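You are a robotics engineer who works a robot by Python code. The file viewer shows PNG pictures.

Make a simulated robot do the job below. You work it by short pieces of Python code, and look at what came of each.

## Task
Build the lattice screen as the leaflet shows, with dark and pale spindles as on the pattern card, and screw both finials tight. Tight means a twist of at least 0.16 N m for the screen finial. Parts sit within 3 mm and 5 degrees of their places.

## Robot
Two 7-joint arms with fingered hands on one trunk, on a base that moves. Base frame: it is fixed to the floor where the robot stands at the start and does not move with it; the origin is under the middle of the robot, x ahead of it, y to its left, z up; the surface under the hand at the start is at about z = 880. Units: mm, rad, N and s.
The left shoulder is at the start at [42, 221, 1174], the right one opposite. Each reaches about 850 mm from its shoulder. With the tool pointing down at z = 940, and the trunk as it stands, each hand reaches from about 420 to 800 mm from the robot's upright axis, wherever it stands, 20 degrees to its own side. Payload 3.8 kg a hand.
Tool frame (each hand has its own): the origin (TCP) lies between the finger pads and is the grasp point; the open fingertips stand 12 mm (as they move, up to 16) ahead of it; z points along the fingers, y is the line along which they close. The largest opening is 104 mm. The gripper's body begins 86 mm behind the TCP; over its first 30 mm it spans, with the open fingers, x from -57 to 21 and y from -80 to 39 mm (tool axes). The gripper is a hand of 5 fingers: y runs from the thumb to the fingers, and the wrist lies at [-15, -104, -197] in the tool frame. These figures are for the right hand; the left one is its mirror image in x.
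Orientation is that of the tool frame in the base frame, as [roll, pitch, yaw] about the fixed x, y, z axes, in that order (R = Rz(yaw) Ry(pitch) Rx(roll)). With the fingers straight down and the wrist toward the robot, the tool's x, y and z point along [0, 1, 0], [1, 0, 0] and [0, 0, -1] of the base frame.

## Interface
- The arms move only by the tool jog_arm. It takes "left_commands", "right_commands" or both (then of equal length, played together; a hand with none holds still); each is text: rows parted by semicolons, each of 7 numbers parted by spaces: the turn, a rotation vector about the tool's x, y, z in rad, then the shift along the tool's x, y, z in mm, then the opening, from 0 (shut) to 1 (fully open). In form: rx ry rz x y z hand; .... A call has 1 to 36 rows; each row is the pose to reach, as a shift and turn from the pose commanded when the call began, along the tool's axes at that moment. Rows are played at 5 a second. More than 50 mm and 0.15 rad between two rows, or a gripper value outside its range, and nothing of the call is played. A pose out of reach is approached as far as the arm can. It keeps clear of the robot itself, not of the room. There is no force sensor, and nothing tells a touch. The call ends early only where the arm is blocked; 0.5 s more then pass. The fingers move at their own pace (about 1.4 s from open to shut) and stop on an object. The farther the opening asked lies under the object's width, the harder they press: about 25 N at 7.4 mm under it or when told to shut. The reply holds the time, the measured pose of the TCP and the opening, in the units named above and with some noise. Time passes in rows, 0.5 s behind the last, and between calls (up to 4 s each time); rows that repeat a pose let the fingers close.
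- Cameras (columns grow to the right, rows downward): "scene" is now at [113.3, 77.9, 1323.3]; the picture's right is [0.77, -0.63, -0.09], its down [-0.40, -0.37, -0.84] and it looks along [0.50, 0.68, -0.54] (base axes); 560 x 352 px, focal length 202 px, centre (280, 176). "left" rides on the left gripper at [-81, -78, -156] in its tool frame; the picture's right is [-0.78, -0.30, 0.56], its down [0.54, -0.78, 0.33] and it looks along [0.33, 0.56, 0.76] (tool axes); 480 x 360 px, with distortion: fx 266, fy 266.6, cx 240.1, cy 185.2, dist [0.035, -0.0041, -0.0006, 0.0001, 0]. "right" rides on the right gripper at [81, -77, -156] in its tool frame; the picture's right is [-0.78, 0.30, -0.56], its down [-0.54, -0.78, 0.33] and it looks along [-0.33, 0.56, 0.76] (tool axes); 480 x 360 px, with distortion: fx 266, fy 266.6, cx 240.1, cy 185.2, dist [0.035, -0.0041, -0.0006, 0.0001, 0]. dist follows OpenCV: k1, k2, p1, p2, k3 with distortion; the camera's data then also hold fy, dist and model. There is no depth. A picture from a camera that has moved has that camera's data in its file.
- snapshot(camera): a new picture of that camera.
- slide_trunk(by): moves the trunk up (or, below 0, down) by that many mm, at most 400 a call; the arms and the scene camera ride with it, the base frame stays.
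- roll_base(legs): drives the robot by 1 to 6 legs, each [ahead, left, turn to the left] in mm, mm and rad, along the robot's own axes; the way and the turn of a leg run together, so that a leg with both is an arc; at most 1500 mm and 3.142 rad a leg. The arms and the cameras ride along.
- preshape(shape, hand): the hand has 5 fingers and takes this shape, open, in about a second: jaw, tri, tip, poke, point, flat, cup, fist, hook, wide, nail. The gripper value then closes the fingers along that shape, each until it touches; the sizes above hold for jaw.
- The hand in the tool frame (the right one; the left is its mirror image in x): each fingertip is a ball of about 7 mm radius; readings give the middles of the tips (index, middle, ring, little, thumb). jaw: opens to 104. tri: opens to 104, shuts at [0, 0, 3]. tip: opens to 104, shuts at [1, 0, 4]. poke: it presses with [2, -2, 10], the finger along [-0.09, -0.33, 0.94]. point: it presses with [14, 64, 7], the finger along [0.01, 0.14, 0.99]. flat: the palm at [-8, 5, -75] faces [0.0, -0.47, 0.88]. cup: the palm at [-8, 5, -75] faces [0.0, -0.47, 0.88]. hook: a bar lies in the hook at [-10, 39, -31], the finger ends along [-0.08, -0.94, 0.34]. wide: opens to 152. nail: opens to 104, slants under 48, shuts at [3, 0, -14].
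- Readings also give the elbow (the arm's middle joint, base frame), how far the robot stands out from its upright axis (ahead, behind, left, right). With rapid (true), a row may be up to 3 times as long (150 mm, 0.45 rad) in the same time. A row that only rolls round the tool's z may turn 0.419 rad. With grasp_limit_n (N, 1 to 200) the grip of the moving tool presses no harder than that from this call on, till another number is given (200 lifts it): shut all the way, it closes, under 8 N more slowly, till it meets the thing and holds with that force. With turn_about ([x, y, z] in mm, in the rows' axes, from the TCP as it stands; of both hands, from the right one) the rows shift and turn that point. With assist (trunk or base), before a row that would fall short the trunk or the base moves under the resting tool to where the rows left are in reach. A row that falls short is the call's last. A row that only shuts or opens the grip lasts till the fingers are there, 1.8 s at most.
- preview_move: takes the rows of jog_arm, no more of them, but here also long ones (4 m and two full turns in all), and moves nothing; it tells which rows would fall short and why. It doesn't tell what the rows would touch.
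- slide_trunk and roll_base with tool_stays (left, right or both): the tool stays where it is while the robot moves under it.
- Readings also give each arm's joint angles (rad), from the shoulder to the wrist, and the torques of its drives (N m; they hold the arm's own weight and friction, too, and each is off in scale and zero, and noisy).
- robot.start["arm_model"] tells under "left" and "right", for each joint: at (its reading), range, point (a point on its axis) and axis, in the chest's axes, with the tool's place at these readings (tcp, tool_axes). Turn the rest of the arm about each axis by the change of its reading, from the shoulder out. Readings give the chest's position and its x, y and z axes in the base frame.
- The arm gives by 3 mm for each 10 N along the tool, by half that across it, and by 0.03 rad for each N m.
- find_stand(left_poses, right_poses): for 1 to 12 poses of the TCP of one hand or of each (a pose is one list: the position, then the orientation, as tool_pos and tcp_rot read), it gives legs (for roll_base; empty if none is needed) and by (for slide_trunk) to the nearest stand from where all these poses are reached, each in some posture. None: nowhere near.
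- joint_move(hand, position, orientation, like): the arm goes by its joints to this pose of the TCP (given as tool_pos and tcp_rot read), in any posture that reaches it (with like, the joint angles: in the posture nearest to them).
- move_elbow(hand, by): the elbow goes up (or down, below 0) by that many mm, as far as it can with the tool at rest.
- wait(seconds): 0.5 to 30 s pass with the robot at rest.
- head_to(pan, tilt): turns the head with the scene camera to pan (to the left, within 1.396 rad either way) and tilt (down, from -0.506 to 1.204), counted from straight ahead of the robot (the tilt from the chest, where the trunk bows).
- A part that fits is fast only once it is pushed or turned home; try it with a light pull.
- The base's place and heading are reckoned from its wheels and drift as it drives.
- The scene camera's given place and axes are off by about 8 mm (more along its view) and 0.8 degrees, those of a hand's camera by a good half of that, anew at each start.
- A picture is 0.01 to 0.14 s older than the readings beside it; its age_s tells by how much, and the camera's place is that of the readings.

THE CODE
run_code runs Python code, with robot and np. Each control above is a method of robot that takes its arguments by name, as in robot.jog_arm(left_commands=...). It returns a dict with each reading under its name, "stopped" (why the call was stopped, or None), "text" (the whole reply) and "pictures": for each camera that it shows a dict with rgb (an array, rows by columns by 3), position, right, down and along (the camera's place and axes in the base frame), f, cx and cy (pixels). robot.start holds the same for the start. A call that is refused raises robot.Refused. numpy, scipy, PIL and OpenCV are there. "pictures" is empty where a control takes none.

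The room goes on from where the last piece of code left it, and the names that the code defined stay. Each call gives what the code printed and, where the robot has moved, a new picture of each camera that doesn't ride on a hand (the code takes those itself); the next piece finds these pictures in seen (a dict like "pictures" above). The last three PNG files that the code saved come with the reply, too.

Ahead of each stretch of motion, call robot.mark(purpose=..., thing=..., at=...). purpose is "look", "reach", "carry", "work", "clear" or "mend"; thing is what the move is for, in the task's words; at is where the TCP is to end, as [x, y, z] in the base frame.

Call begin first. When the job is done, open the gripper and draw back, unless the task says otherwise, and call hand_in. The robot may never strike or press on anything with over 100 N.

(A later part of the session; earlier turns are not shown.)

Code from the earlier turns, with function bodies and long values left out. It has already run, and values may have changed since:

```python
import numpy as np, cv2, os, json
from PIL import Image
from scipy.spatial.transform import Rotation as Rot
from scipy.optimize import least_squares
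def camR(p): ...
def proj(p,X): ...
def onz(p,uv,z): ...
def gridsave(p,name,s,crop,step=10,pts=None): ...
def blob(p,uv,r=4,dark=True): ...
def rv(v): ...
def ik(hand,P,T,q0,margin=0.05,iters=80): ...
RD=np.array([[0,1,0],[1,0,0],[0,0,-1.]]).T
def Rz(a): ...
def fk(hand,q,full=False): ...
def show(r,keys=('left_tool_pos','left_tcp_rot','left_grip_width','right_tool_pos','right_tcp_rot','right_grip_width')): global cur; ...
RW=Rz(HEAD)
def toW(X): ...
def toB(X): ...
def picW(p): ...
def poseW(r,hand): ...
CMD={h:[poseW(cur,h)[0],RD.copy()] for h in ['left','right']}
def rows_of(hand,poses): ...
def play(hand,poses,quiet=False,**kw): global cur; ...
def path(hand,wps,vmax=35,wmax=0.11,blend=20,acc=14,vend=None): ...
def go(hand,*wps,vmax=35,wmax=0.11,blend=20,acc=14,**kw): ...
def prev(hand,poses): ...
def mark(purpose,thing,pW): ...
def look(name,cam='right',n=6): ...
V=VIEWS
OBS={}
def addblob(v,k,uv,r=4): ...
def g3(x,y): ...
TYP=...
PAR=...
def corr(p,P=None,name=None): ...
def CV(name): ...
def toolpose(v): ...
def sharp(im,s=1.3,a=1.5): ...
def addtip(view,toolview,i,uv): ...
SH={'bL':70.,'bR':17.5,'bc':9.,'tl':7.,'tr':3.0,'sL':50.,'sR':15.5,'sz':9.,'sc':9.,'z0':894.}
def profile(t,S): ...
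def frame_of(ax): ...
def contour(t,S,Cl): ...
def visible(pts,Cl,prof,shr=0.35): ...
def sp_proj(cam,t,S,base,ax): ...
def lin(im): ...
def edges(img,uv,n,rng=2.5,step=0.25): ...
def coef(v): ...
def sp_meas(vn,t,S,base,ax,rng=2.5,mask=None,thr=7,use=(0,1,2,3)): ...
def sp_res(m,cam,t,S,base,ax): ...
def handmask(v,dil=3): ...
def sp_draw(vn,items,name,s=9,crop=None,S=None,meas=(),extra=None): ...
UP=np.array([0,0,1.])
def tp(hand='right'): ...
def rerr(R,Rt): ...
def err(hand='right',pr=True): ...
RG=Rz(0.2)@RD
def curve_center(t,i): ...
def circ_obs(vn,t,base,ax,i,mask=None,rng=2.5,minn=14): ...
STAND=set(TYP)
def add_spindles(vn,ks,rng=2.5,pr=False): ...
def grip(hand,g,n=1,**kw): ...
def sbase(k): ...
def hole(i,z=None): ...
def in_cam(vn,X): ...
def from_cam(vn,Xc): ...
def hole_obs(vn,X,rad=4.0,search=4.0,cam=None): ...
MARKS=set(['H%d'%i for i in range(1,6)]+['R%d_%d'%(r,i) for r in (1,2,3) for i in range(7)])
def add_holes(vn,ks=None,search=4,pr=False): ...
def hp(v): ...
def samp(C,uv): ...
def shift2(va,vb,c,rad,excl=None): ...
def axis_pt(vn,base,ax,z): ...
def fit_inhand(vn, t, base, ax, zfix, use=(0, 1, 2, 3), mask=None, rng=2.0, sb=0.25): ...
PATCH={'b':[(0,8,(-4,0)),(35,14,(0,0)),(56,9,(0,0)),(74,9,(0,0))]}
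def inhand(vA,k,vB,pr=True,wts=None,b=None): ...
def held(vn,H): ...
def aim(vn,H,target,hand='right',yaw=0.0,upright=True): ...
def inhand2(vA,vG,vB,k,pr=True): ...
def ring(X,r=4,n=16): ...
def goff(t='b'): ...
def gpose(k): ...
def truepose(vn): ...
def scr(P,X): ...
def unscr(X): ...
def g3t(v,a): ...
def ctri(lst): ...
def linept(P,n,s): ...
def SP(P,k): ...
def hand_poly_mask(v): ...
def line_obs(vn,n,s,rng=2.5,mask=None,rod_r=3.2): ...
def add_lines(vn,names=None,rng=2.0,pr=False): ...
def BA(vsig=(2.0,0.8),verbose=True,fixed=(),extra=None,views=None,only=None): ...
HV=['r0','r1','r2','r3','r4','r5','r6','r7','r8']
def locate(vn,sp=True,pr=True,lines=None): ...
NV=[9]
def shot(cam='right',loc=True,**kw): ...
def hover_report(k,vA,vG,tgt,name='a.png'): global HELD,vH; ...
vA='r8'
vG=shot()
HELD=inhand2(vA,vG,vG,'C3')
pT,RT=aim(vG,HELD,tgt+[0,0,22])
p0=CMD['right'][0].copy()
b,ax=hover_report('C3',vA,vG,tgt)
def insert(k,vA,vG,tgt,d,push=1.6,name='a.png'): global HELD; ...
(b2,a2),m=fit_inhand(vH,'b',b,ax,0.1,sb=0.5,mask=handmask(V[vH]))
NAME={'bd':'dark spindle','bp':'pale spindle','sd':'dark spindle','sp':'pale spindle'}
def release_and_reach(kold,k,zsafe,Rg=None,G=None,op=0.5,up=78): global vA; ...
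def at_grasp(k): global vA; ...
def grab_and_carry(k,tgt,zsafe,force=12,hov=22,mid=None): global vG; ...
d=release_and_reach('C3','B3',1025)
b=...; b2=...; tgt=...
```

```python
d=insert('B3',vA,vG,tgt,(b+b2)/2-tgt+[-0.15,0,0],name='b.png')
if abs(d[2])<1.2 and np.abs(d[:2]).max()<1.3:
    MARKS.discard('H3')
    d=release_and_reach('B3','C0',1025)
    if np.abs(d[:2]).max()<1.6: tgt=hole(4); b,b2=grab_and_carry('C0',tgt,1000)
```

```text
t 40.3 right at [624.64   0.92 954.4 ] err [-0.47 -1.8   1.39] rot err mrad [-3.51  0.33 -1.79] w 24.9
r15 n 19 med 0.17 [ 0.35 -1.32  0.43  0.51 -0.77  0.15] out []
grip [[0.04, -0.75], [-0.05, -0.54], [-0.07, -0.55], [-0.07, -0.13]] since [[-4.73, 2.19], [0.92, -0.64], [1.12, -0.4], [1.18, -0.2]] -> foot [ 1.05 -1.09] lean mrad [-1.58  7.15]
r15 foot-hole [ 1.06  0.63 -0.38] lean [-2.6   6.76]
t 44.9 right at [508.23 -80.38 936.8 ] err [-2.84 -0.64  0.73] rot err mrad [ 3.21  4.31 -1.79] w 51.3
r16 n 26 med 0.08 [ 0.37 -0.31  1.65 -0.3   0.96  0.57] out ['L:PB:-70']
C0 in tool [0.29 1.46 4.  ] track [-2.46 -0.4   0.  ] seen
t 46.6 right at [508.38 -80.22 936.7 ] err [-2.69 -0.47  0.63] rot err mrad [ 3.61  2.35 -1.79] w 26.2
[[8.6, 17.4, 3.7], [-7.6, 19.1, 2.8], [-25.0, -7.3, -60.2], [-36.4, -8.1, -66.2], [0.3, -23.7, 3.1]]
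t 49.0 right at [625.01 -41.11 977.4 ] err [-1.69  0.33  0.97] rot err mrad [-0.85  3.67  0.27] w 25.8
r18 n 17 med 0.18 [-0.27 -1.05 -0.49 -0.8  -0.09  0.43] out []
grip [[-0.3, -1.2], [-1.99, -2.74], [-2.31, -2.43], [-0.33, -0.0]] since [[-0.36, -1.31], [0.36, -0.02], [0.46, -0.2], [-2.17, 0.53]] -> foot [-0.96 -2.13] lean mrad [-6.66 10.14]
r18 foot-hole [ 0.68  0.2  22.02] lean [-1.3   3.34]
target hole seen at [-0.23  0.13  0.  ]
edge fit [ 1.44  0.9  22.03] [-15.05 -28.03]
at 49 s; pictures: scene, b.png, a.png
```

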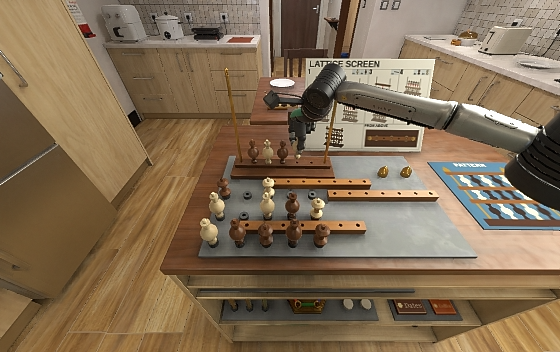

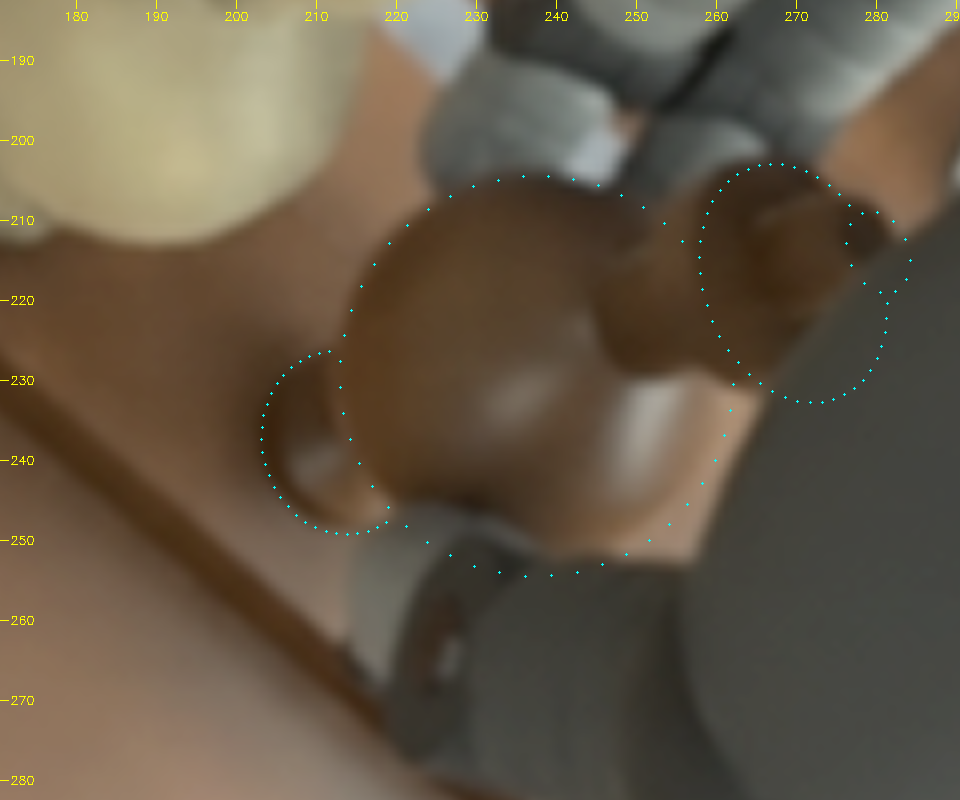

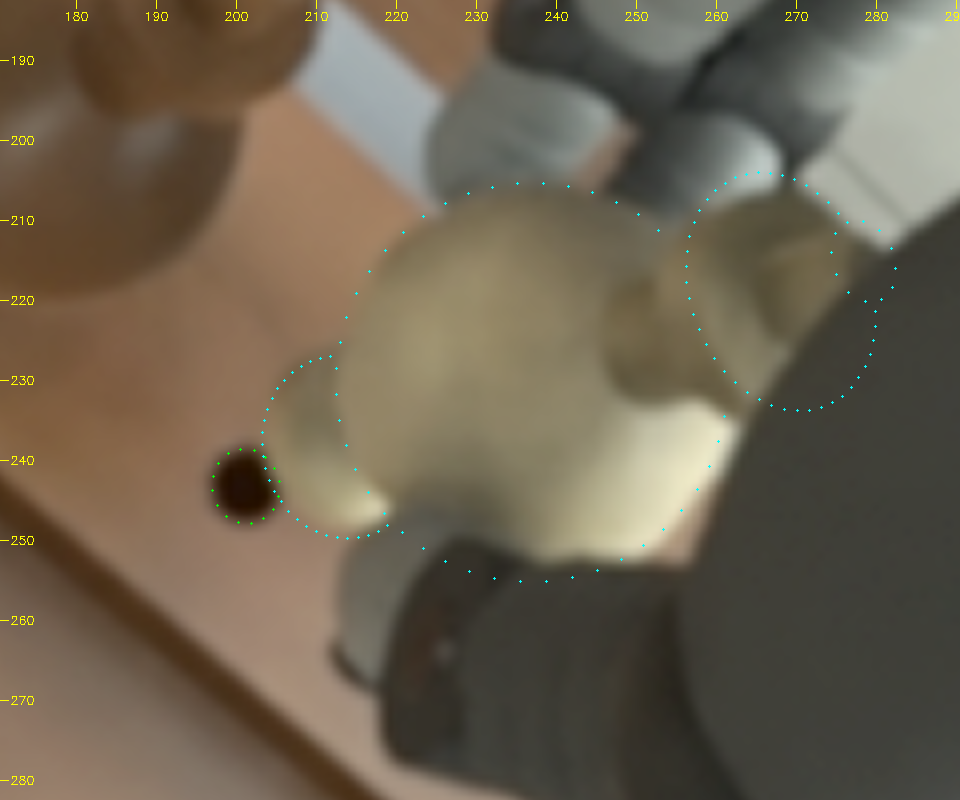

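```python
def inhand2(vA,vG,vB,k,pr=True):
    t=TYP[k][0]; b=np.array([PAR[k+'x'],PAR[k+'y'],PAR['zball']-SH['bL']/2]); cam=CV(vA); Z=[];D1=[];D2=[]
    ex=handmask(V[vA],5)|handmask(V[vG],5)
    for z,rad,o in PATCH[t]:
        c=proj(cam,b+UP*z); s=shift2(vA,vG,c+o,rad,ex); s2=shift2(vG,vB,c+o+s,rad,ex) if vB!=vG else np.zeros(2)
        Z.append(z); X=onz(cam,c+s,b[2]+z); D1.append((X-(b+UP*z))[:2]); D2.append((onz(cam,c+s+s2,b[2]+z)-X)[:2])
    Z=np.array(Z);D1=np.array(D1);D2=np.array(D2); A=np.c_[np.ones(len(Z)),Z/50]
    co=np.array([least_squares(lambda x:A@x-D1[:,j],np.linalg.lstsq(A[:-1],D1[:-1,j],rcond=None)[0],loss='cauchy',f_scale=0.3).x for j in (0,1)]).T; co[1]/=50
    co[0]+=np.median(D2[1:],0)
    if pr: print('grip',D1.round(2).tolist(),'since',D2.round(2).tolist(),'-> foot',co[0],'lean mrad',co[1]*1000)
    base=b+np.r_[co[0],0]; ax=np.r_[co[1],1]; ax/=np.linalg.norm(ax)
    return in_cam(vA,base),ax@camR(cam)
PATCH['b']=[(0,8,(-4,0)),(35,14,(0,0)),(56,9,(0,0)),(72,11,(-1,-2))]
def insert(k,vA,vG,tgt,b,ax,push=1.6,name='a.png',bias=(0,0)):
    global HELD
    p0,R0=CMD['right'][0].copy(),CMD['right'][1].copy(); h=b[2]-tgt[2]
    dR=rv(np.cross(ax,UP)); pT=tgt+np.r_[bias,0]+dR@(p0-b); RT=dR@R0
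    zs=[h*0.8,h*0.55,8,4,1,-push] if h>17 else [h*0.8,8,4,1,-push]
    play('right',[(pT+[0,0,z],RT,0) for z in zs])
    v=shot(); HELD=inhand2(vA,vG,v,k); b,ax=held(v,HELD); print(v,'foot-hole',b-tgt,'lean',ax[:2]*1000)
    t=TYP[k][0]; c=proj(CV(v),tgt+UP*20).astype(int)
    sp_draw(v,[(t,tgt,UP)],name,8,(c[0]-55,c[1]-50,c[0]+65,c[1]+50))
    return b-tgt
H=inhand2(vA,vG,vH,'C0'); b,ax=held(vH,H); print(b-tgt,ax*1000)
(b2,a2),m=fit_inhand(vH,'b',b,ax,0.1,sb=0.5,mask=handmask(V[vH])); print('edge fit',b2-tgt,a2[:2]*1000)
am=(ax+a2)/np.linalg.norm(ax+a2)
if np.linalg.norm(b2-b)<1.0: d=insert('C0',vA,vG,tgt,(b+b2)/2+[0.15,-0.1,0],am)
```

```text
grip [[-0.3, -1.2], [-1.99, -2.74], [-2.31, -2.43], [-1.13, -2.38]] since [[-0.36, -1.31], [0.36, -0.02], [0.41, -0.17], [-1.14, -1.93]] -> foot [-0.02 -1.45] lean mrad [-35.1  -17.97]
[ 1.63  0.88 22.02] [-29.71 -24.77 999.25]
edge fit [ 1.47  0.91 22.03] [-15.68 -28.04]
t 50.7 right at [625.63 -41.49 954.6 ] err [-0.26 -0.28  1.84] rot err mrad [-0.17 -2.81  1.27] w 25.8
r19 n 12 med 0.18 [ 0.48 -0.6  -0.51 -0.62  0.16 -0.81] out []
grip [[-0.3, -1.2], [-1.99, -2.74], [-2.31, -2.43], [-1.13, -2.38]] since [[0.94, -0.71], [0.6, -0.09], [0.66, -0.33], [0.45, -0.92]] -> foot [ 0.23 -1.61] lean mrad [-35.1  -17.97]
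r19 foot-hole [ 1.05 -0.2  -1.07] lean [-12.3    1.26]
at 51 s; pictures: scene, a.png
```

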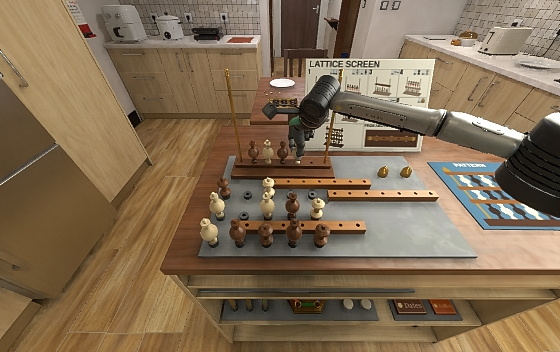

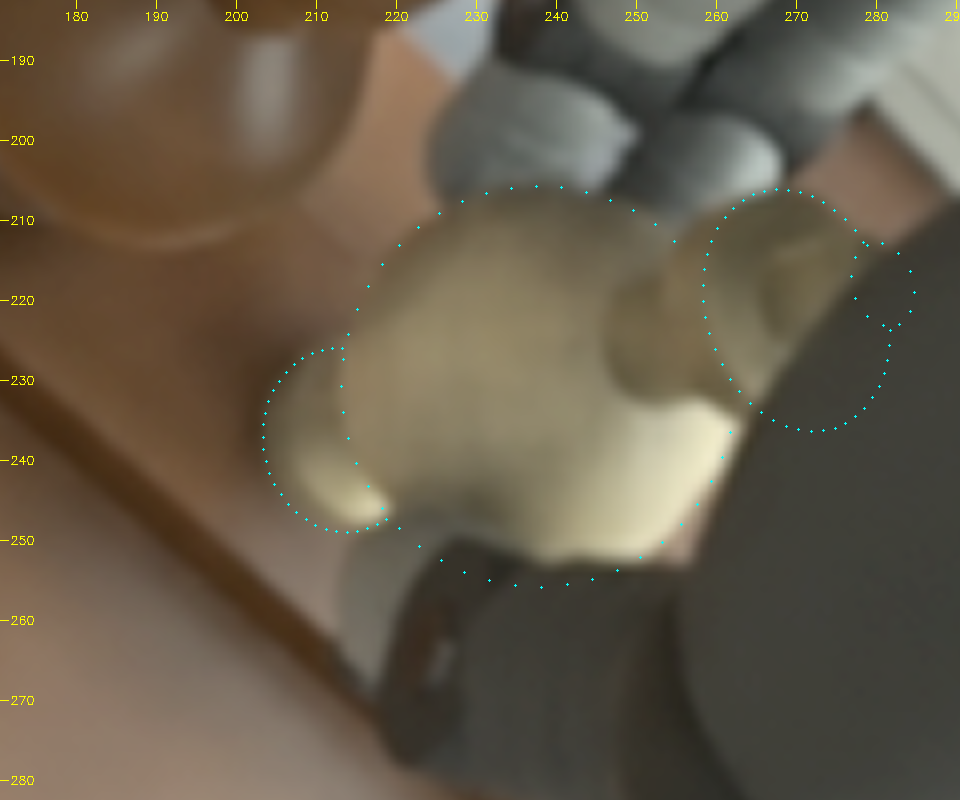

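```python
RGL=Rz(-0.2)@RD
pl,Rl=tp('left'); print(pl,rerr(Rl,RD)*1000,CMD['left'][0])
CMD['left']=[np.array([398.3,441.5,1216.6]),RD.copy()]
B1=np.array([PAR['B1x'],PAR['B1y'],0])
psl=path('left',[(B1+[10,120,1090],Rz(-0.12)@RD,0.7),(B1+[0,0,1015],RGL,0.55)],vmax=40,acc=13,blend=70)
print(len(psl)); print(prev('left',psl))
big=[(B1+[0,0,1015],RGL,0.55),(B1+[0,0,936],RGL,0.5),(B1+[0,0,1022],RGL,0.5),(hole(5)+[0,0,100],RGL,0.5),(hole(5)+[0,0,38],RGL,0.5),(hole(5)+[0,0,280],RGL,0.5)]
print(prev('left',big))
```

```text
[ 397.86  441.97 1215.97] [-1.57 -1.25  1.99] [ 396.6   441.65 1216.9 ]
16
left hand would fall short: row 15, 16 (row 15: joint 1, 2 at its end (1 is at the shoulder); short by 15.0 mm and 0.0 rad; another posture of the arm reaches the last pose; with assist the robot looks for a place from which the rows are in reach)
left fingertips at the last pose, as now bent (base frame): [[358.0, 532.0, 1012.0], [357.0, 549.0, 1011.0], [357.0, 566.0, 1015.0], [353.0, 581.0, 1034.0], [240.0, 530.0, 1013.0]]
left hand would fall short: row 1, 2, 3, 4, 5, 6 (row 1: joint 1, 2 at its end (1 is at the shoulder); short by 21.0 mm and 0.0 rad; another posture of the arm reaches the last pose; with assist the robot looks for a place from which the rows are in reach)
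left fingertips at the last pose, as now bent (base frame): [[553.0, 518.0, 1193.0], [552.0, 535.0, 1192.0], [552.0, 552.0, 1196.0], [548.0, 567.0, 1215.0], [435.0, 516.0, 1194.0]]
at 51 s; pictures: scene
```

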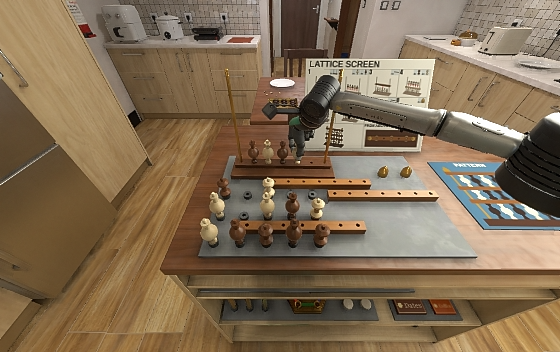

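```python
def chest():
    return toW(cur['chest position']), RW.T@np.array(cur['chest axes']).T
def fkW(hand,q):
    c,C=chest(); p,T,pts,axs=fk(hand,q,True); return c+C@p,C@T,c+pts@C.T
def ikW(hand,p,R,q0,**k):
    c,C=chest(); return ik(hand,C.T@(np.array(p)-c),C.T@R,q0,**k)
qr=V['r2']['q']; print(qr,fkW('right',qr)[0]); ql=qr+[0,0,0,0,np.pi,0,np.pi]; ql[5]*=-1; print(ql,fkW('left',ql)[:2])
q0=np.array(cur['left_joint angles'])
for P_ in [(435,100,1110),(435,30,1080),(439,-15,1060)]:
    q1,ep,er,mg=ikW('left',P_,Rz(-0.12)@RD,ql); print(P_,q1,ep,mg)
    for t in np.linspace(0,1,6):
        p,T,pts=fkW('left',q0+(q1-q0)*t); print('  ',p,'z',T[:,2],'elbow',pts[3])
for v in ['r3','r7','r11','r19','r16']: print(v,V[v]['q'])
```

```text
[ 1.76  0.59 -1.52  1.88 -2.08  1.34 -2.  ] [ 516.46  -18.16 1019.28]
[ 1.76  0.59 -1.52  1.88  1.07 -1.34  1.14] (array([ 516.5 ,   20.25, 1019.42]), array([[ 0.2 ,  0.98,  0.01],
       [ 0.98, -0.2 ,  0.  ],
       [ 0.01,  0.01, -1.  ]]))
(435, 100, 1110) [ 2.01  0.9  -1.47  2.19  1.35 -1.5   1.18] 8.673279421411239e-14 0.32118774213666645
   [ 396.07  442.33 1217.  ] z [-0.  0. -1.] elbow [  63.44  513.76 1183.75]
   [ 425.65  389.41 1179.82] z [-0.01 -0.13 -0.99] elbow [  91.88  509.67 1156.7 ]
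   [ 450.45  310.67 1158.91] z [-0.03 -0.2  -0.98] elbow [ 132.22  498.44 1147.2 ]
   [ 459.1   222.64 1147.63] z [-0.05 -0.2  -0.98] elbow [ 175.06  480.87 1159.19]
   [ 450.5   145.89 1133.81] z [-0.04 -0.13 -0.99] elbow [ 210.45  458.44 1192.04]
   [ 435.03   99.98 1109.98] z [ 0. -0. -1.] elbow [ 229.99  432.98 1241.06]
(435, 30, 1080) [ 2.    0.67 -1.55  2.13  1.27 -1.48  1.36] 3.972054645195637e-14 0.38248133026627285
   [ 396.07  442.33 1217.  ] z [-0.  0. -1.] elbow [  63.44  513.76 1183.75]
   [ 434.9   381.33 1168.55] z [-0.03 -0.18 -0.98] elbow [ 101.1   507.03 1146.24]
   [ 466.21  282.79 1143.83] z [-0.06 -0.27 -0.96] elbow [ 154.35  488.16 1132.81]
   [ 472.78  171.62 1132.21] z [-0.09 -0.26 -0.96] elbow [ 209.36  458.78 1148.34]
   [ 455.54   78.24 1114.14] z [-0.08 -0.17 -0.98] elbow [ 252.26  421.63 1190.44]
   [ 435.04   29.98 1079.98] z [ 0. -0. -1.] elbow [ 272.61  379.95 1250.96]
(439, -15, 1060) [ 1.98  0.51 -1.59  2.05  1.22 -1.47  1.45] 1.5518487592090619e-13 0.4665955579099763
   [ 396.07  442.33 1217.  ] z [-0.  0. -1.] elbow [  63.44  513.76 1183.75]
   [ 441.6  377.9 1160.6] z [-0.04 -0.21 -0.98] elbow [ 107.12  504.87 1139.02]
   [ 478.03  267.29 1132.77] z [-0.09 -0.32 -0.94] elbow [ 168.35  479.84 1122.57]
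   [ 483.85  141.11 1120.8 ] z [-0.13 -0.31 -0.94] elbow [ 230.23  441.1  1139.59]
   [ 461.47   36.38 1100.16] z [-0.11 -0.19 -0.98] elbow [ 276.38  392.62 1186.08]
   [ 439.04  -15.02 1059.98] z [ 0. -0. -1.] elbow [ 295.58  338.94 1251.09]
r3 [ 1.64  0.61 -1.62  1.92 -2.24  1.25 -1.92]
r7 [ 1.66  0.08 -1.58  1.12 -2.12  1.13 -2.18]
r11 [ 1.67  0.23 -1.6   1.26 -2.09  1.11 -2.17]
r19 [ 1.65  0.45 -1.57  1.4  -2.06  1.12 -2.29]
r16 [ 1.63  0.8  -1.62  2.   -2.22  1.18 -2.01]
at 51 s; pictures: none, as the robot has not moved
```

```python
MARKS.discard('H4')
p0,R0=CMD['right'][0].copy(),CMD['right'][1].copy()
mark('clear','pale spindle',p0+[0,0,78]); grip('right',0.5,quiet=True)
RR=Rz(PAR['R2a']/1e3)@RD
mark('reach','rail',[PAR['R2x'],PAR['R2y'],900])
go('right',(p0+[0,0,80],R0),([505,-90,1040],None),([503,-325,1020],RR,0.42),vmax=40,acc=12,blend=30)
vP=shot()
def joint_to(hand,p,R,like=None):
    r=robot.joint_move(hand=hand,position=[float(v) for v in toB(p)],orientation=[float(v) for v in Rot.from_matrix(RW@R).as_euler('xyz')],**({'like':[float(v) for v in like]} if like is not None else {}))
    global cur; cur=r; CMD[hand]=[np.array(p,float),R.copy()]; print(r['stopped'],r['clock'],poseW(r,hand)[0],r[hand+'_joint angles']); return r
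mark('reach','dark spindle',B1+[0,0,936])
cur=robot.preshape(shape='tri',hand='left')
joint_to('left',[439,-18,1055],Rz(-0.16)@RD,[1.98,0.51,-1.59,2.05,1.22,-1.47,1.45])
vL=shot('left',loc=False); gridsave(V[vL],'a.png',3,(0,0,480,360),20,proj(CV(vL),np.array([SP(PAR,k) for k in MARKS])))
gridsave(V[vP],'b.png',3,(0,0,480,360),20); print(cur['left_fingertips'],vL,vP)
```

```text
t 55.9 right at [ 502.63 -326.16 1020.1 ] err [-0.37 -1.16  0.1 ] rot err mrad [1.97 2.61 4.06] w 43.6
r20 n 15 med 0.10 [-0.72 -0.4   3.11 -1.4   0.27 -0.33] out []
None 60.7 [ 439.71  -18.07 1054.8 ] [1.868, 0.52, -1.546, 2.056, 1.143, -1.478, 1.401]
[[-7.8, 58.0, 2.9], [9.2, 59.2, 4.1], [25.3, -6.9, -54.6], [36.5, -8.7, -62.3], [-0.4, -59.8, 2.1]] l21 r20
at 61 s; pictures: scene, a.png, b.png
```

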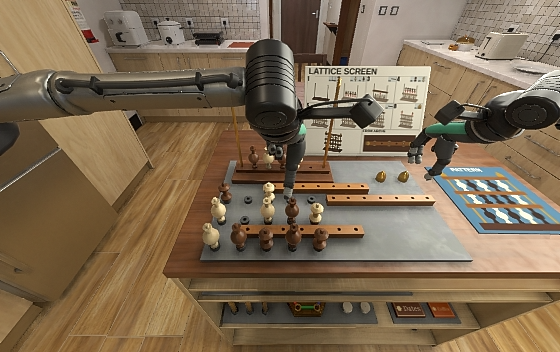

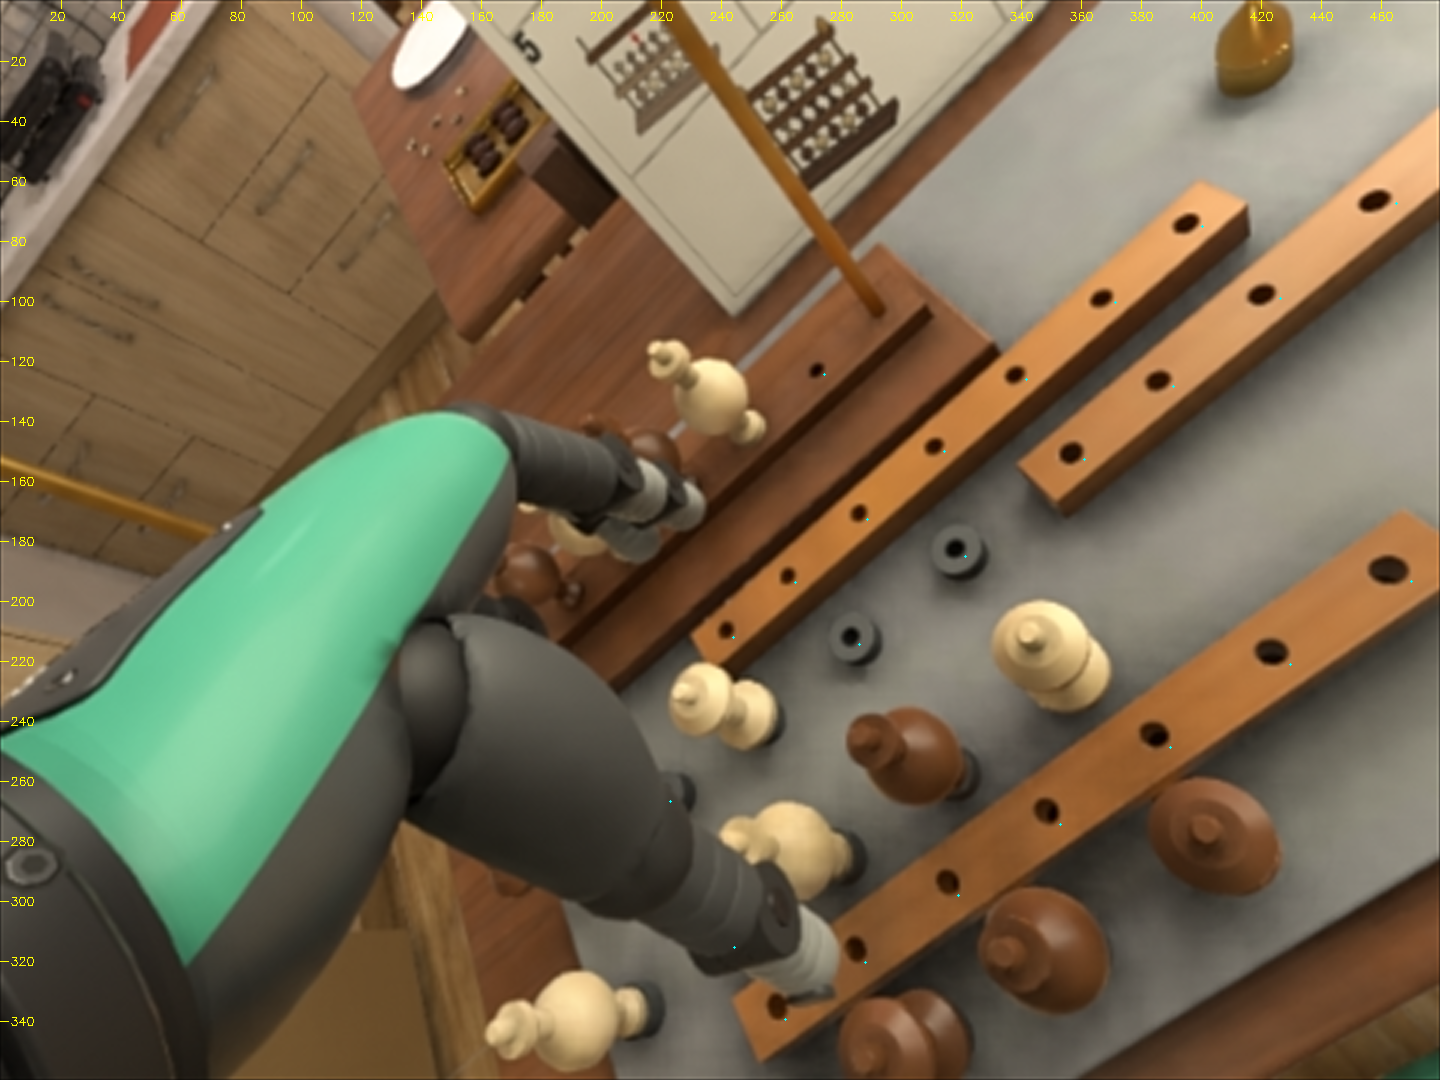

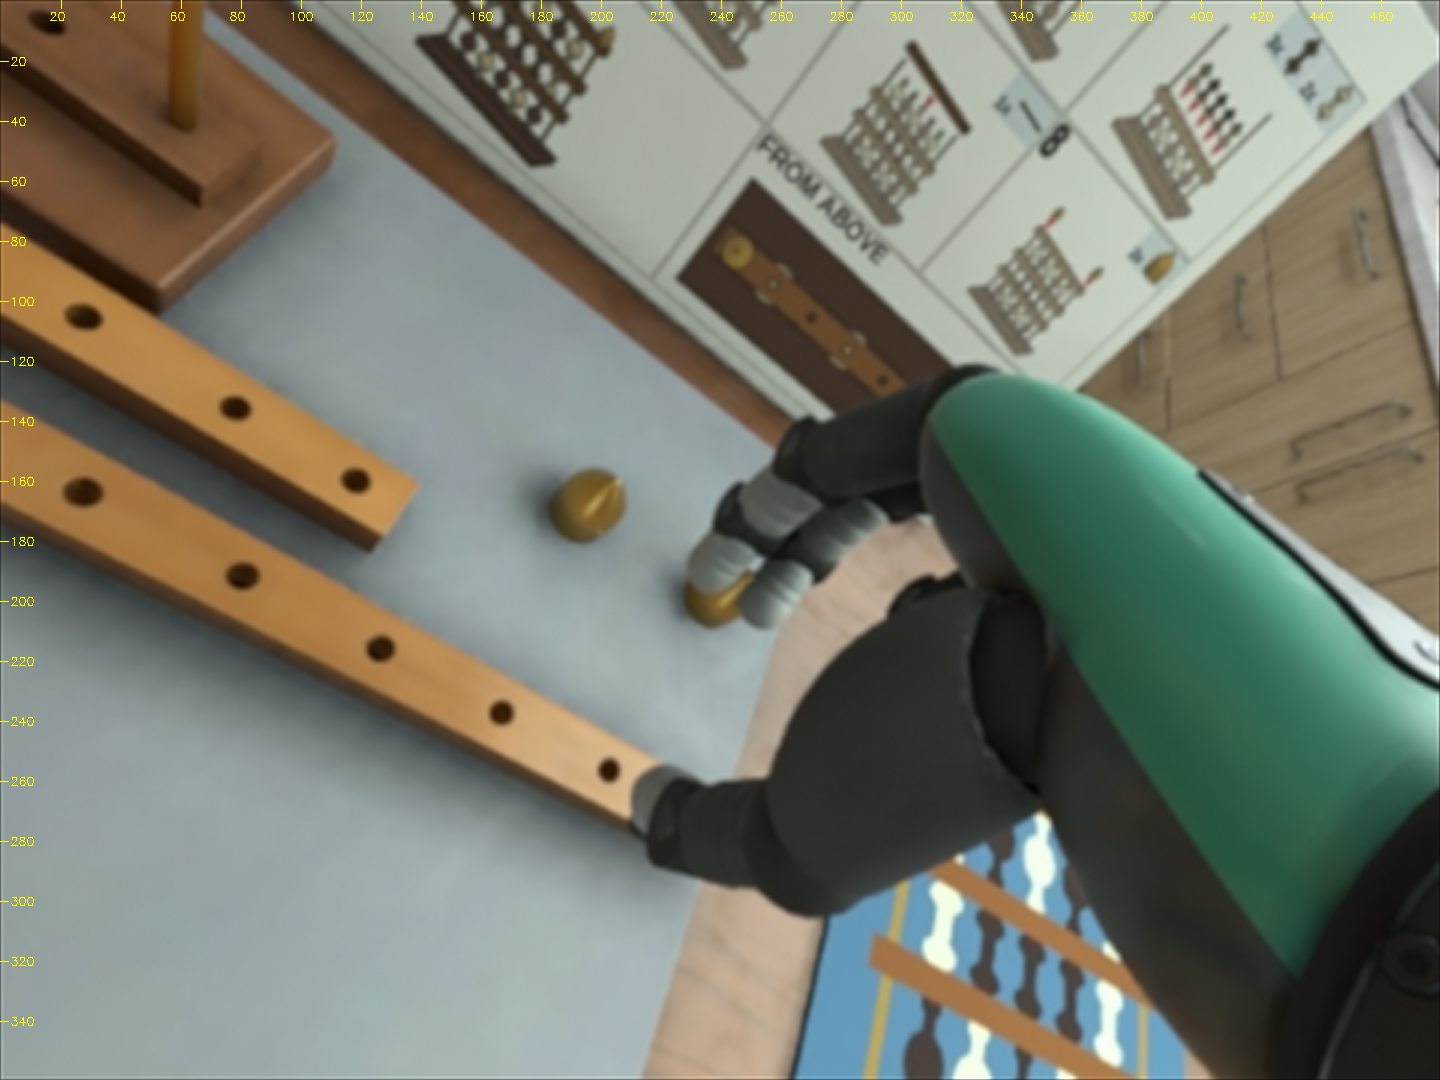

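```python
print(cur['chest position'],cur['trunk travel left (down, up)'])
for i in range(6): PAR['l0/%d'%i]=0.
print(add_holes(vL,search=9))
ML=['mleft%d'%i for i in range(6)]
BA(views=[vL],only=ML)
add_holes(vL,search=2); add_lines(vL,rng=1.5); add_spindles(vL,['C2','B0','B1','A0','A1','A4'],1.8)
add_lines('l0',['SF','PB','ML','MB','DL'],rng=3,pr=True); o=hole_obs('l0',hole(1),4,3,None); print(o)
OBS[('l0','H1')]=blob(V['l0'],np.array(g3(1427,115)),4)
BA(views=[vL,'l0'],only=ML)
add_lines('l0',['SF','PB','ML','MB','DL'],rng=1.5)
D,sd=BA(verbose=False)
print('  '.join('%s=%.2f(%.2f)'%(k,PAR[k],sd[k]) for k in sd if '/' not in k and k[:2] not in TYP and sd[k]<100))
for v in [vL,'l0',vP]: print(v,np.median(np.linalg.norm(list(D[v].values()),axis=1)),np.array([PAR['%s/%d'%(v,i)] for i in range(6)]))
p,R=truepose(vL); print(p,p-CMD['left'][0])
gridsave(V[vL],'a.png',8,(160,130,320,345),10,proj(CV(vL),p+V[vL]['tips']@R.T))
```

```text
[-132.4, 435.5, 1190.5] [-256.0, 200.0]
['H5', 'R1_0', 'R1_1', 'R1_2', 'R1_3', 'R1_4', 'R1_5', 'R1_6', 'R2_0', 'R2_1', 'R2_2', 'R2_3', 'R3_2', 'R3_3', 'R3_4', 'R3_5', 'hC0', 'hC1']
mleft0=-0.69(2.36)  mleft1=7.33(2.20)  mleft2=1.84(2.04)  mleft3=0.34(0.87)  mleft4=2.56(0.95)  mleft5=-3.85(0.81)
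l21 n 18 med 0.08 [-0.23  0.36 -0.22 -0.13  0.02  0.06] out []
l0 {'SF': [(130, 1.38)], 'ML': [(-80, 1.17), (-40, 1.23), (0, 1.33), (40, 1.32), (80, 1.31)], 'MB': [(60, 1.12), (120, 1.11), (170, 1.13)], 'DL': [(15, -0.25, 3.78), (40, -0.04, 3.81), (65, 0.02, 3.81)]}
None
mleft0=1.86(1.66)  mleft1=5.58(1.68)  mleft2=0.64(1.65)  mleft3=1.49(0.74)  mleft4=2.57(0.75)  mleft5=-3.45(0.73)
l0 n 13 med 0.11 [-0.66 -0.67  0.04  0.72 -0.58 -0.41] out []
l21 n 45 med 0.13 [ 0.49  0.71 -0.25 -0.76  0.68  0.44] out ['cA00']
sx=625.33(1.04)  sy=1.43(0.79)  syaw=-8.47(1.47)  sz=915.16(0.89)  p=44.01(0.03)  e=39.99(0.03)  rz=905.38(0.89)  R1x=551.54(1.05)  R1y=-102.38(0.77)  R1a=10.81(1.44)  R2x=507.73(1.10)  R2y=-265.97(0.78)  R2a=10.73(1.52)  R3x=405.69(1.03)  R3y=-44.69(0.77)  R3a=10.05(1.45)  mright0=-14.17(1.06)  mright1=4.44(0.86)  mright2=-3.33(1.18)  mright3=-1.41(0.76)  mright4=3.25(0.78)  mright5=5.03(1.16)  mleft0=0.28(1.89)  mleft1=5.05(1.79)  mleft2=-0.97(1.86)  mleft3=1.76(1.06)  mleft4=2.06(1.13)  mleft5=-3.44(1.29)  mscene0=-9.43(1.89)  mscene1=-8.47(1.87)  mscene2=-6.97(1.59)  mscene3=-2.45(1.14)  mscene4=5.58(1.15)  mscene5=-0.26(1.29)  fox=-0.06(0.67)  foy=0.25(0.66)  foz=0.23(0.64)  zball=931.75(0.90)  zcol=966.67(0.90)  zs1=941.74(0.90)  zs0=906.47(0.91)  zh=896.57(0.90)  sw=16.28(0.05)  pb=46.75(0.21)  pz=904.67(0.91)  mz=884.81(0.91)  mly=184.64(0.79)  mla=11.06(1.46)  mbx=699.70(1.07)  pl=154.50(2.00)  dLx=-0.80(1.94)  dLy=0.04(1.07)  dRx=0.38(2.28)  dRy=0.64(2.00)  dL0x=-0.06(0.12)  dL0y=0.14(0.08)  dR0x=0.03(0.12)  dR0y=0.06(0.13)
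l21 0.060716752092038646 [ 0.44  0.23  0.32 -0.5   0.53  0.4 ]
l0 0.08805421315441808 [-0.68 -0.17 -0.39  0.45 -0.49 -0.37]
r20 0.048891803115619484 [-0.38 -0.08  2.15 -0.19 -0.07 -0.33]
[ 439.15  -18.58 1054.71] [ 0.15 -0.58 -0.29]
at 61 s; pictures: a.png
```

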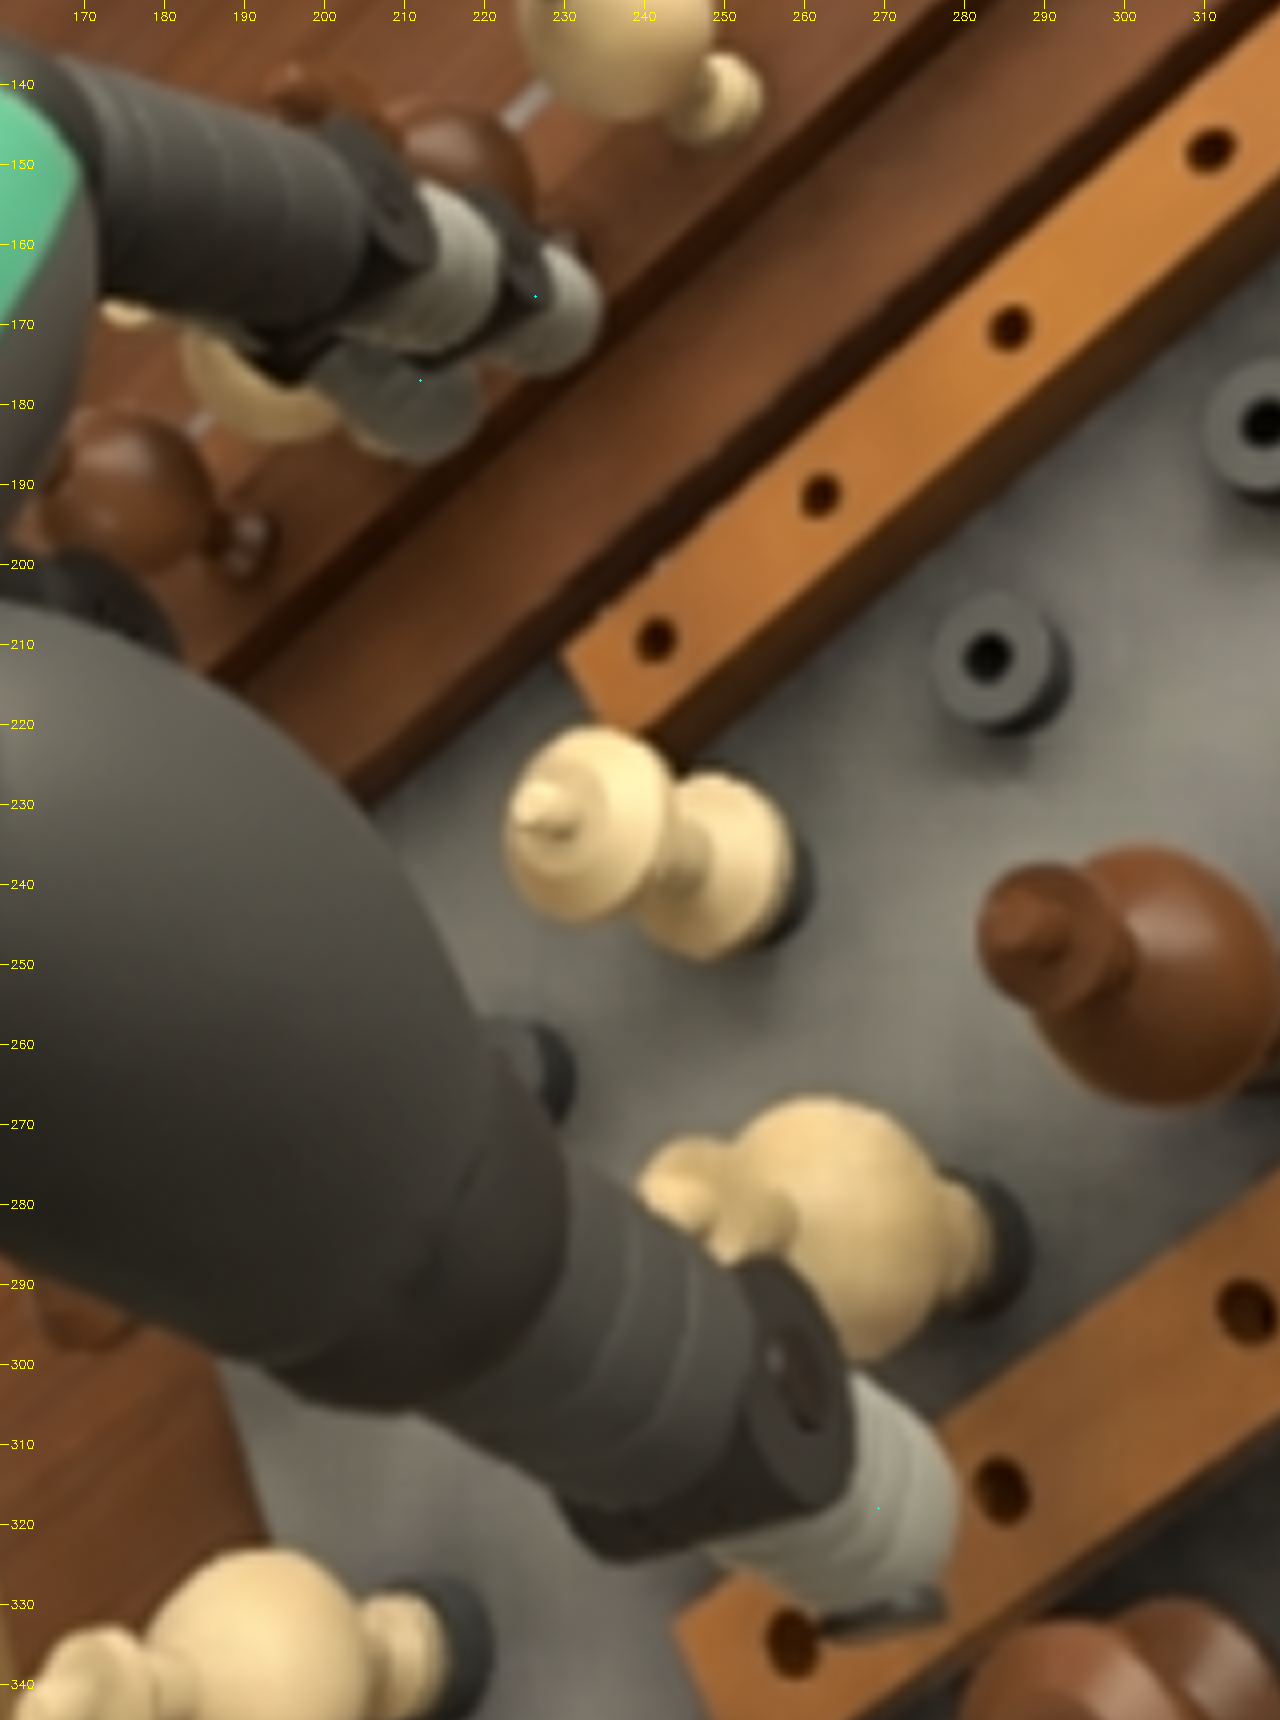

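```python
addtip(vL,vL,0,(226.3,167.8)); addtip(vL,vL,1,(211.5,178.8)); HV+= [vL,vP]
BA(verbose=False); print([round(PAR[k],2) for k in ML])
HAND='left'
def RGof(h): return RG if h=='right' else RGL
def inhand2(vA,vG,vB,k,pr=True):
    t=TYP[k][0]; b=np.array([PAR[k+'x'],PAR[k+'y'],PAR['zh']]); cam=CV(vA); Z=[];D1=[];D2=[]
    ex=handmask(V[vA],5)|handmask(V[vG],5); sg=np.array([1 if V[vA]['cam']=='right' else -1,1])
    for z,rad,o in PATCH[t]:
        o=sg*o; c=proj(cam,b+UP*z); s=shift2(vA,vG,c+o,rad,ex); s2=shift2(vG,vB,c+o+s,rad,ex) if vB!=vG else np.zeros(2)
        Z.append(z); X=onz(cam,c+s,b[2]+z); D1.append((X-(b+UP*z))[:2]); D2.append((onz(cam,c+s+s2,b[2]+z)-X)[:2])
    Z=np.array(Z);D1=np.array(D1);D2=np.array(D2); A=np.c_[np.ones(len(Z)),Z/50]
    co=np.array([least_squares(lambda x:A@x-D1[:,j],np.linalg.lstsq(A[:-1],D1[:-1,j],rcond=None)[0],loss='cauchy',f_scale=0.3).x for j in (0,1)]).T; co[1]/=50
    co[0]+=np.median(D2[1:],0)
    if pr: print('grip',D1.round(2).tolist(),'since',D2.round(2).tolist(),'-> foot',co[0],'lean mrad',co[1]*1000)
    base=b+np.r_[co[0],0]; ax=np.r_[co[1],1]; ax/=np.linalg.norm(ax)
    return in_cam(vA,base),ax@camR(cam)
def at_grasp(k):
    global vA
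    vA=shot(HAND); BA(views=[v for v in HV if any(kk[1:3]==k for (w,kk) in OBS if w==v and kk[0]=='c')]+[vA],only=[k+'x',k+'y'],verbose=False); HV.append(vA)
    p,R=truepose(vA); X=SP(PAR,'c%s0'%k); d=(X-p)@R; print(k,'in tool',d,'track',p-CMD[HAND][0], 'seen' if (vA,'c%s0'%k) in OBS else 'NOT SEEN')
    return d
def draw_held(v,t,b,ax,name,extra=None):
    c=proj(CV(v),b+ax*20).astype(int); sp_draw(v,[(t,b,ax)],name,8,(c[0]-60,c[1]-50,c[0]+60,c[1]+50),extra=None if extra is None else proj(CV(v),extra))
def hover_report(k,tgt,name='a.png'):
    global vH
    vH=shot(HAND); H=inhand2(vA,vG,vH,k); b,ax=held(vH,H); print(vH,'foot-hole',b-tgt,'lean',ax[:2]*1000)
    o=hole_obs(vH,tgt,4.0,2)
    if o is not None: print('target hole seen at',onz(CV(vH),o[0],tgt[2])-tgt)
    (b2,a2),m=fit_inhand(vH,TYP[k][0],b,ax,0.1,sb=0.5,mask=handmask(V[vH])); print('edge fit',b2-tgt,a2[:2]*1000)
    bm=(b+b2)/2; am=(ax+a2)/np.linalg.norm(ax+a2); draw_held(vH,TYP[k][0],bm,am,name,ring(tgt))
    return bm,am
def grab_and_carry(k,tgt,zsafe,force=12,hov=22,mid=None,blend=26):
    global vG
    grip(HAND,0.0,grasp_limit_n=force); print(cur[HAND+'_fingertips'])
    STAND.discard(k); vG=shot(HAND,pr=False)
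    H=inhand2(vA,vG,vG,k,pr=False)
    pT,RT=aim(vG,H,tgt+[0,0,hov],HAND); p0,R0=CMD[HAND][0].copy(),CMD[HAND][1].copy()
    mark('carry',NAME[TYP[k]],pT-[0,0,hov])
    zt=max(zsafe,pT[2]+25)
    go(HAND,(np.r_[p0[:2],zsafe],R0),*( [(np.array(m_),RT) for m_ in mid] if mid is not None else []),(np.r_[pT[:2],zt],RT),(pT,RT),vmax=34,acc=9,blend=blend)
    MARKS.add('h'+k)
    return hover_report(k,tgt)
def insert(k,tgt,b,ax,push=1.6,name='b.png',bias=(0,0)):
    p0,R0=CMD[HAND][0].copy(),CMD[HAND][1].copy(); h=b[2]-tgt[2]
    dR=rv(np.cross(ax,UP)); pT=tgt+np.r_[bias,0]+dR@(p0-b); RT=dR@R0
    zs=[h*0.8,h*0.55,8,4,1,-push] if h>17 else [h*0.8,8,4,1,-push]
    play(HAND,[(pT+[0,0,z],RT,0) for z in zs])
    v=shot(HAND); H=inhand2(vA,vG,v,k); b,ax=held(v,H); print(v,'foot-hole',b-tgt,'lean',ax[:2]*1000)
    draw_held(v,TYP[k][0],tgt,UP,name)
    return b-tgt
def gpose(k): return np.array([PAR[k+'x']+1.0,PAR[k+'y'],PAR['zball']+3.7])
G=gpose('B1')
go('left',(G+[0,0,75],RGL,0.5),(G,RGL,0.5),vmax=26,acc=10)
d=at_grasp('B1')
draw_held(vA,'b',SP(PAR,'hB1'),UP,'c.png')
if np.abs(d[:2]).max()<1.8: tgt=hole(5); b,ax=grab_and_carry('B1',tgt,1005)
```

```text
[np.float64(0.06), np.float64(5.08), np.float64(-0.9), np.float64(2.53), np.float64(0.94), np.float64(-2.48)]
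t 62.6 left at [441.89 -21.06 934.2 ] err [-0.41  1.59 -0.38] rot err mrad [-0.27  3.72  1.2 ] w 47.4
l22 n 30 med 0.11 [ 0.54 -0.95 -0.89 -0.54 -0.27  0.51] out ['cA11']
B1 in tool [-0.11 -1.07  3.09] track [ 0.07 -0.12 -0.61] seen
t 64.1 left at [442.04 -20.89 934.5 ] err [-0.26  1.75 -0.08] rot err mrad [-0.27  3.72  1.2 ] w 26.5
[[-9.3, 20.7, 3.8], [8.3, 19.0, 4.2], [25.5, -6.7, -57.6], [35.9, -8.0, -63.3], [1.1, -21.0, 3.2]]
t 67.0 left at [626.24 -87.85 976.3 ] err [-0.19  0.03  1.44] rot err mrad [-1.83 -1.82 -1.76] w 25.8
l24 n 15 med 0.12 [-0.53 -0.63  1.21 -0.27 -0.29  0.12] out ['L:PB:-140']
grip [[0.49, -0.15], [5.03, -0.71], [-5.9, 0.5], [-0.34, -1.08]] since [[-0.75, 2.7], [1.35, 0.9], [2.13, 0.53], [3.33, -0.83]] -> foot [2.63 0.36] lean mrad [-11.63   8.85]
l24 foot-hole [ 2.19 -1.35 23.  ] lean [-2.65  2.76]
target hole seen at [-0.36 -0.13  0.  ]
edge fit [ 3.58 -1.25 23.  ] [-21.14 -10.32]
at 67 s; pictures: scene, c.png, a.png
```

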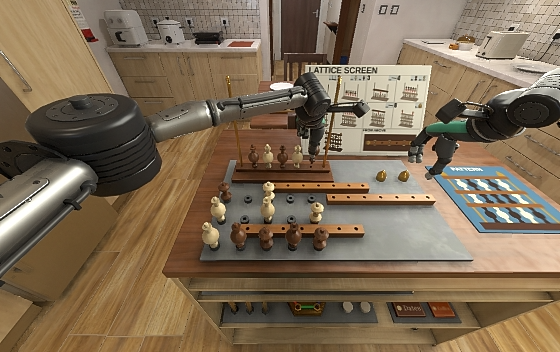

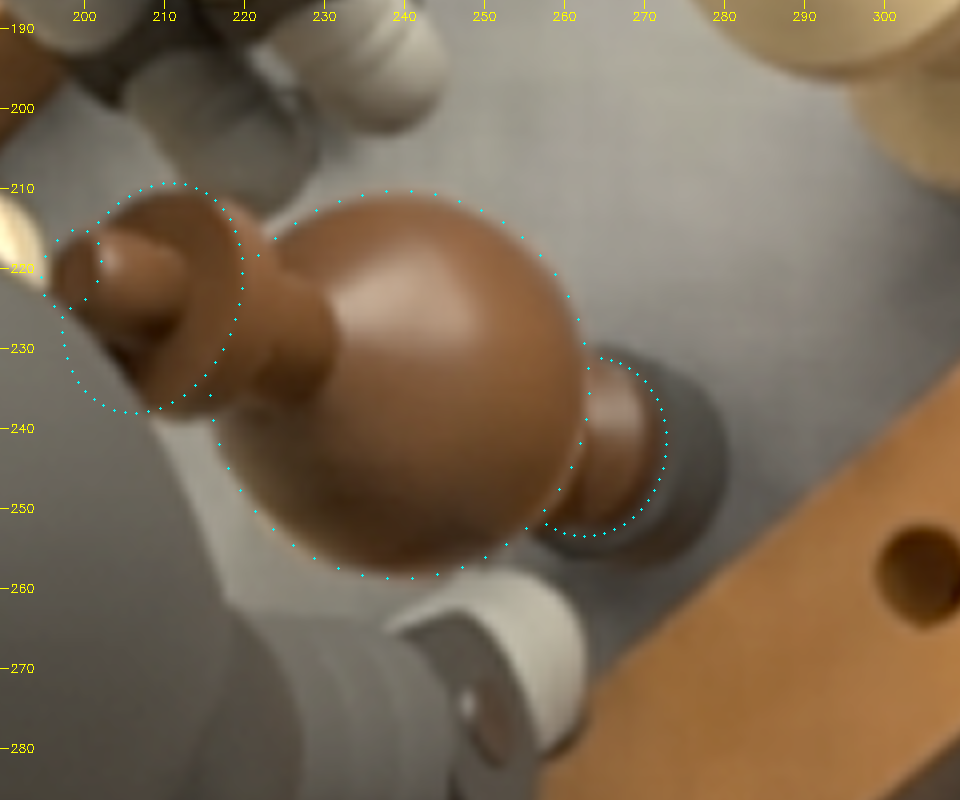

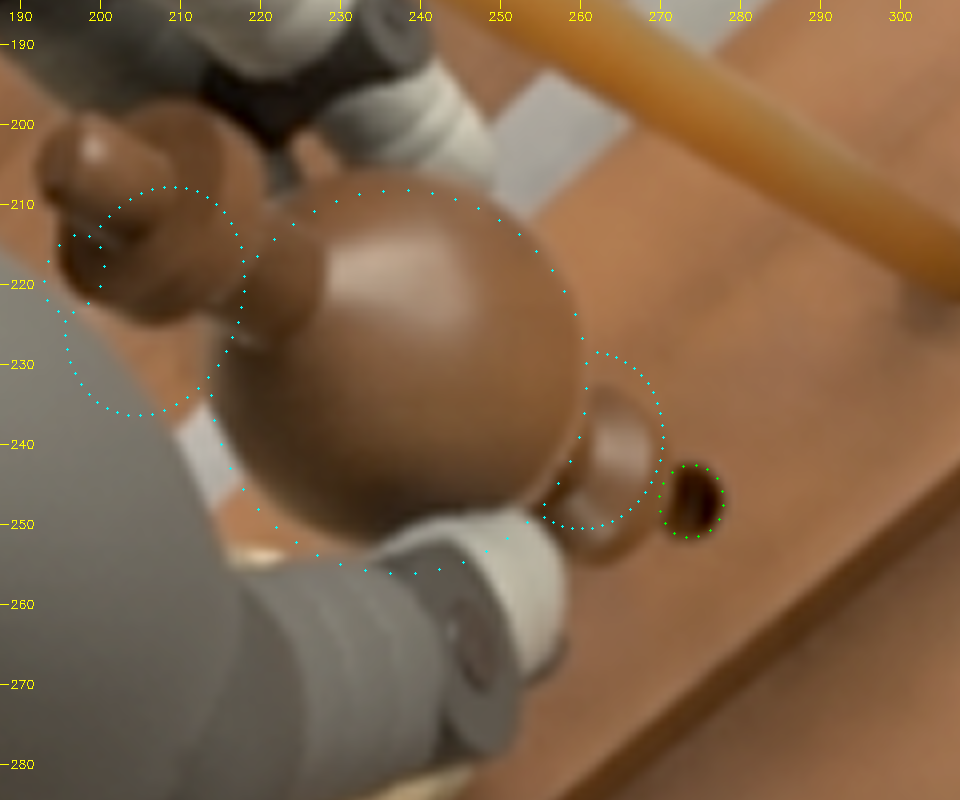

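```python
print(cur['left_fingertips'])
def strip(vs,name,crop,s=5): Image.fromarray(np.hstack([gridsave(np.clip(255*(V[v]['rgb']/255.)**0.75*1.1,0,255).astype(np.uint8),None,s,crop) for v in vs])).save(name)
strip([vA,vG,vH],'b.png',(180,175,285,295),5)
cam=CV(vH)
def init_from_px(v,t,zball,uv_ball,uv_foot,uv_top):
    cam=CV(v); c=onz(cam,uv_ball,zball); L=SH['bL']
    s=least_squares(lambda x:np.r_[proj(cam,c-L/2*np.r_[x,np.sqrt(1-x@x)])-uv_foot,proj(cam,c+L/2*np.r_[x,np.sqrt(1-x@x)])-uv_top],[0.,0.])
    ax=np.r_[s.x,np.sqrt(1-s.x@s.x)]; print(s.fun); return c-ax*L/2,ax
zb=b[2]+SH['bL']/2
b0,a0=init_from_px(vH,'b',zb,(237.5,229.5),(261,244),(208,211))
(b2,a2),m=fit_inhand(vH,'b',b0,a0,0.3,sb=3,mask=handmask(V[vH])); print(b0-tgt,a0,b2-tgt,a2)
c=proj(CV(vH),b2+a2*20).astype(int); sp_draw(vH,[('b',b2,a2)],'a.png',9,(c[0]-65,c[1]-50,c[0]+55,c[1]+45),meas=[m])
```

```text
[[-8.8, 19.9, 3.5], [8.7, 17.8, 2.7], [24.4, -4.6, -66.0], [36.6, -4.7, -70.5], [0.1, -21.4, 2.7]]
[-0.38 -0.06 -0.34 -0.09]
[-0.3  0.7 23.4] [ 0.12 -0.09  0.99] [-1.56 -0.15 22.86] [ 0.19 -0.05  0.98]
at 67 s; pictures: b.png, a.png
```

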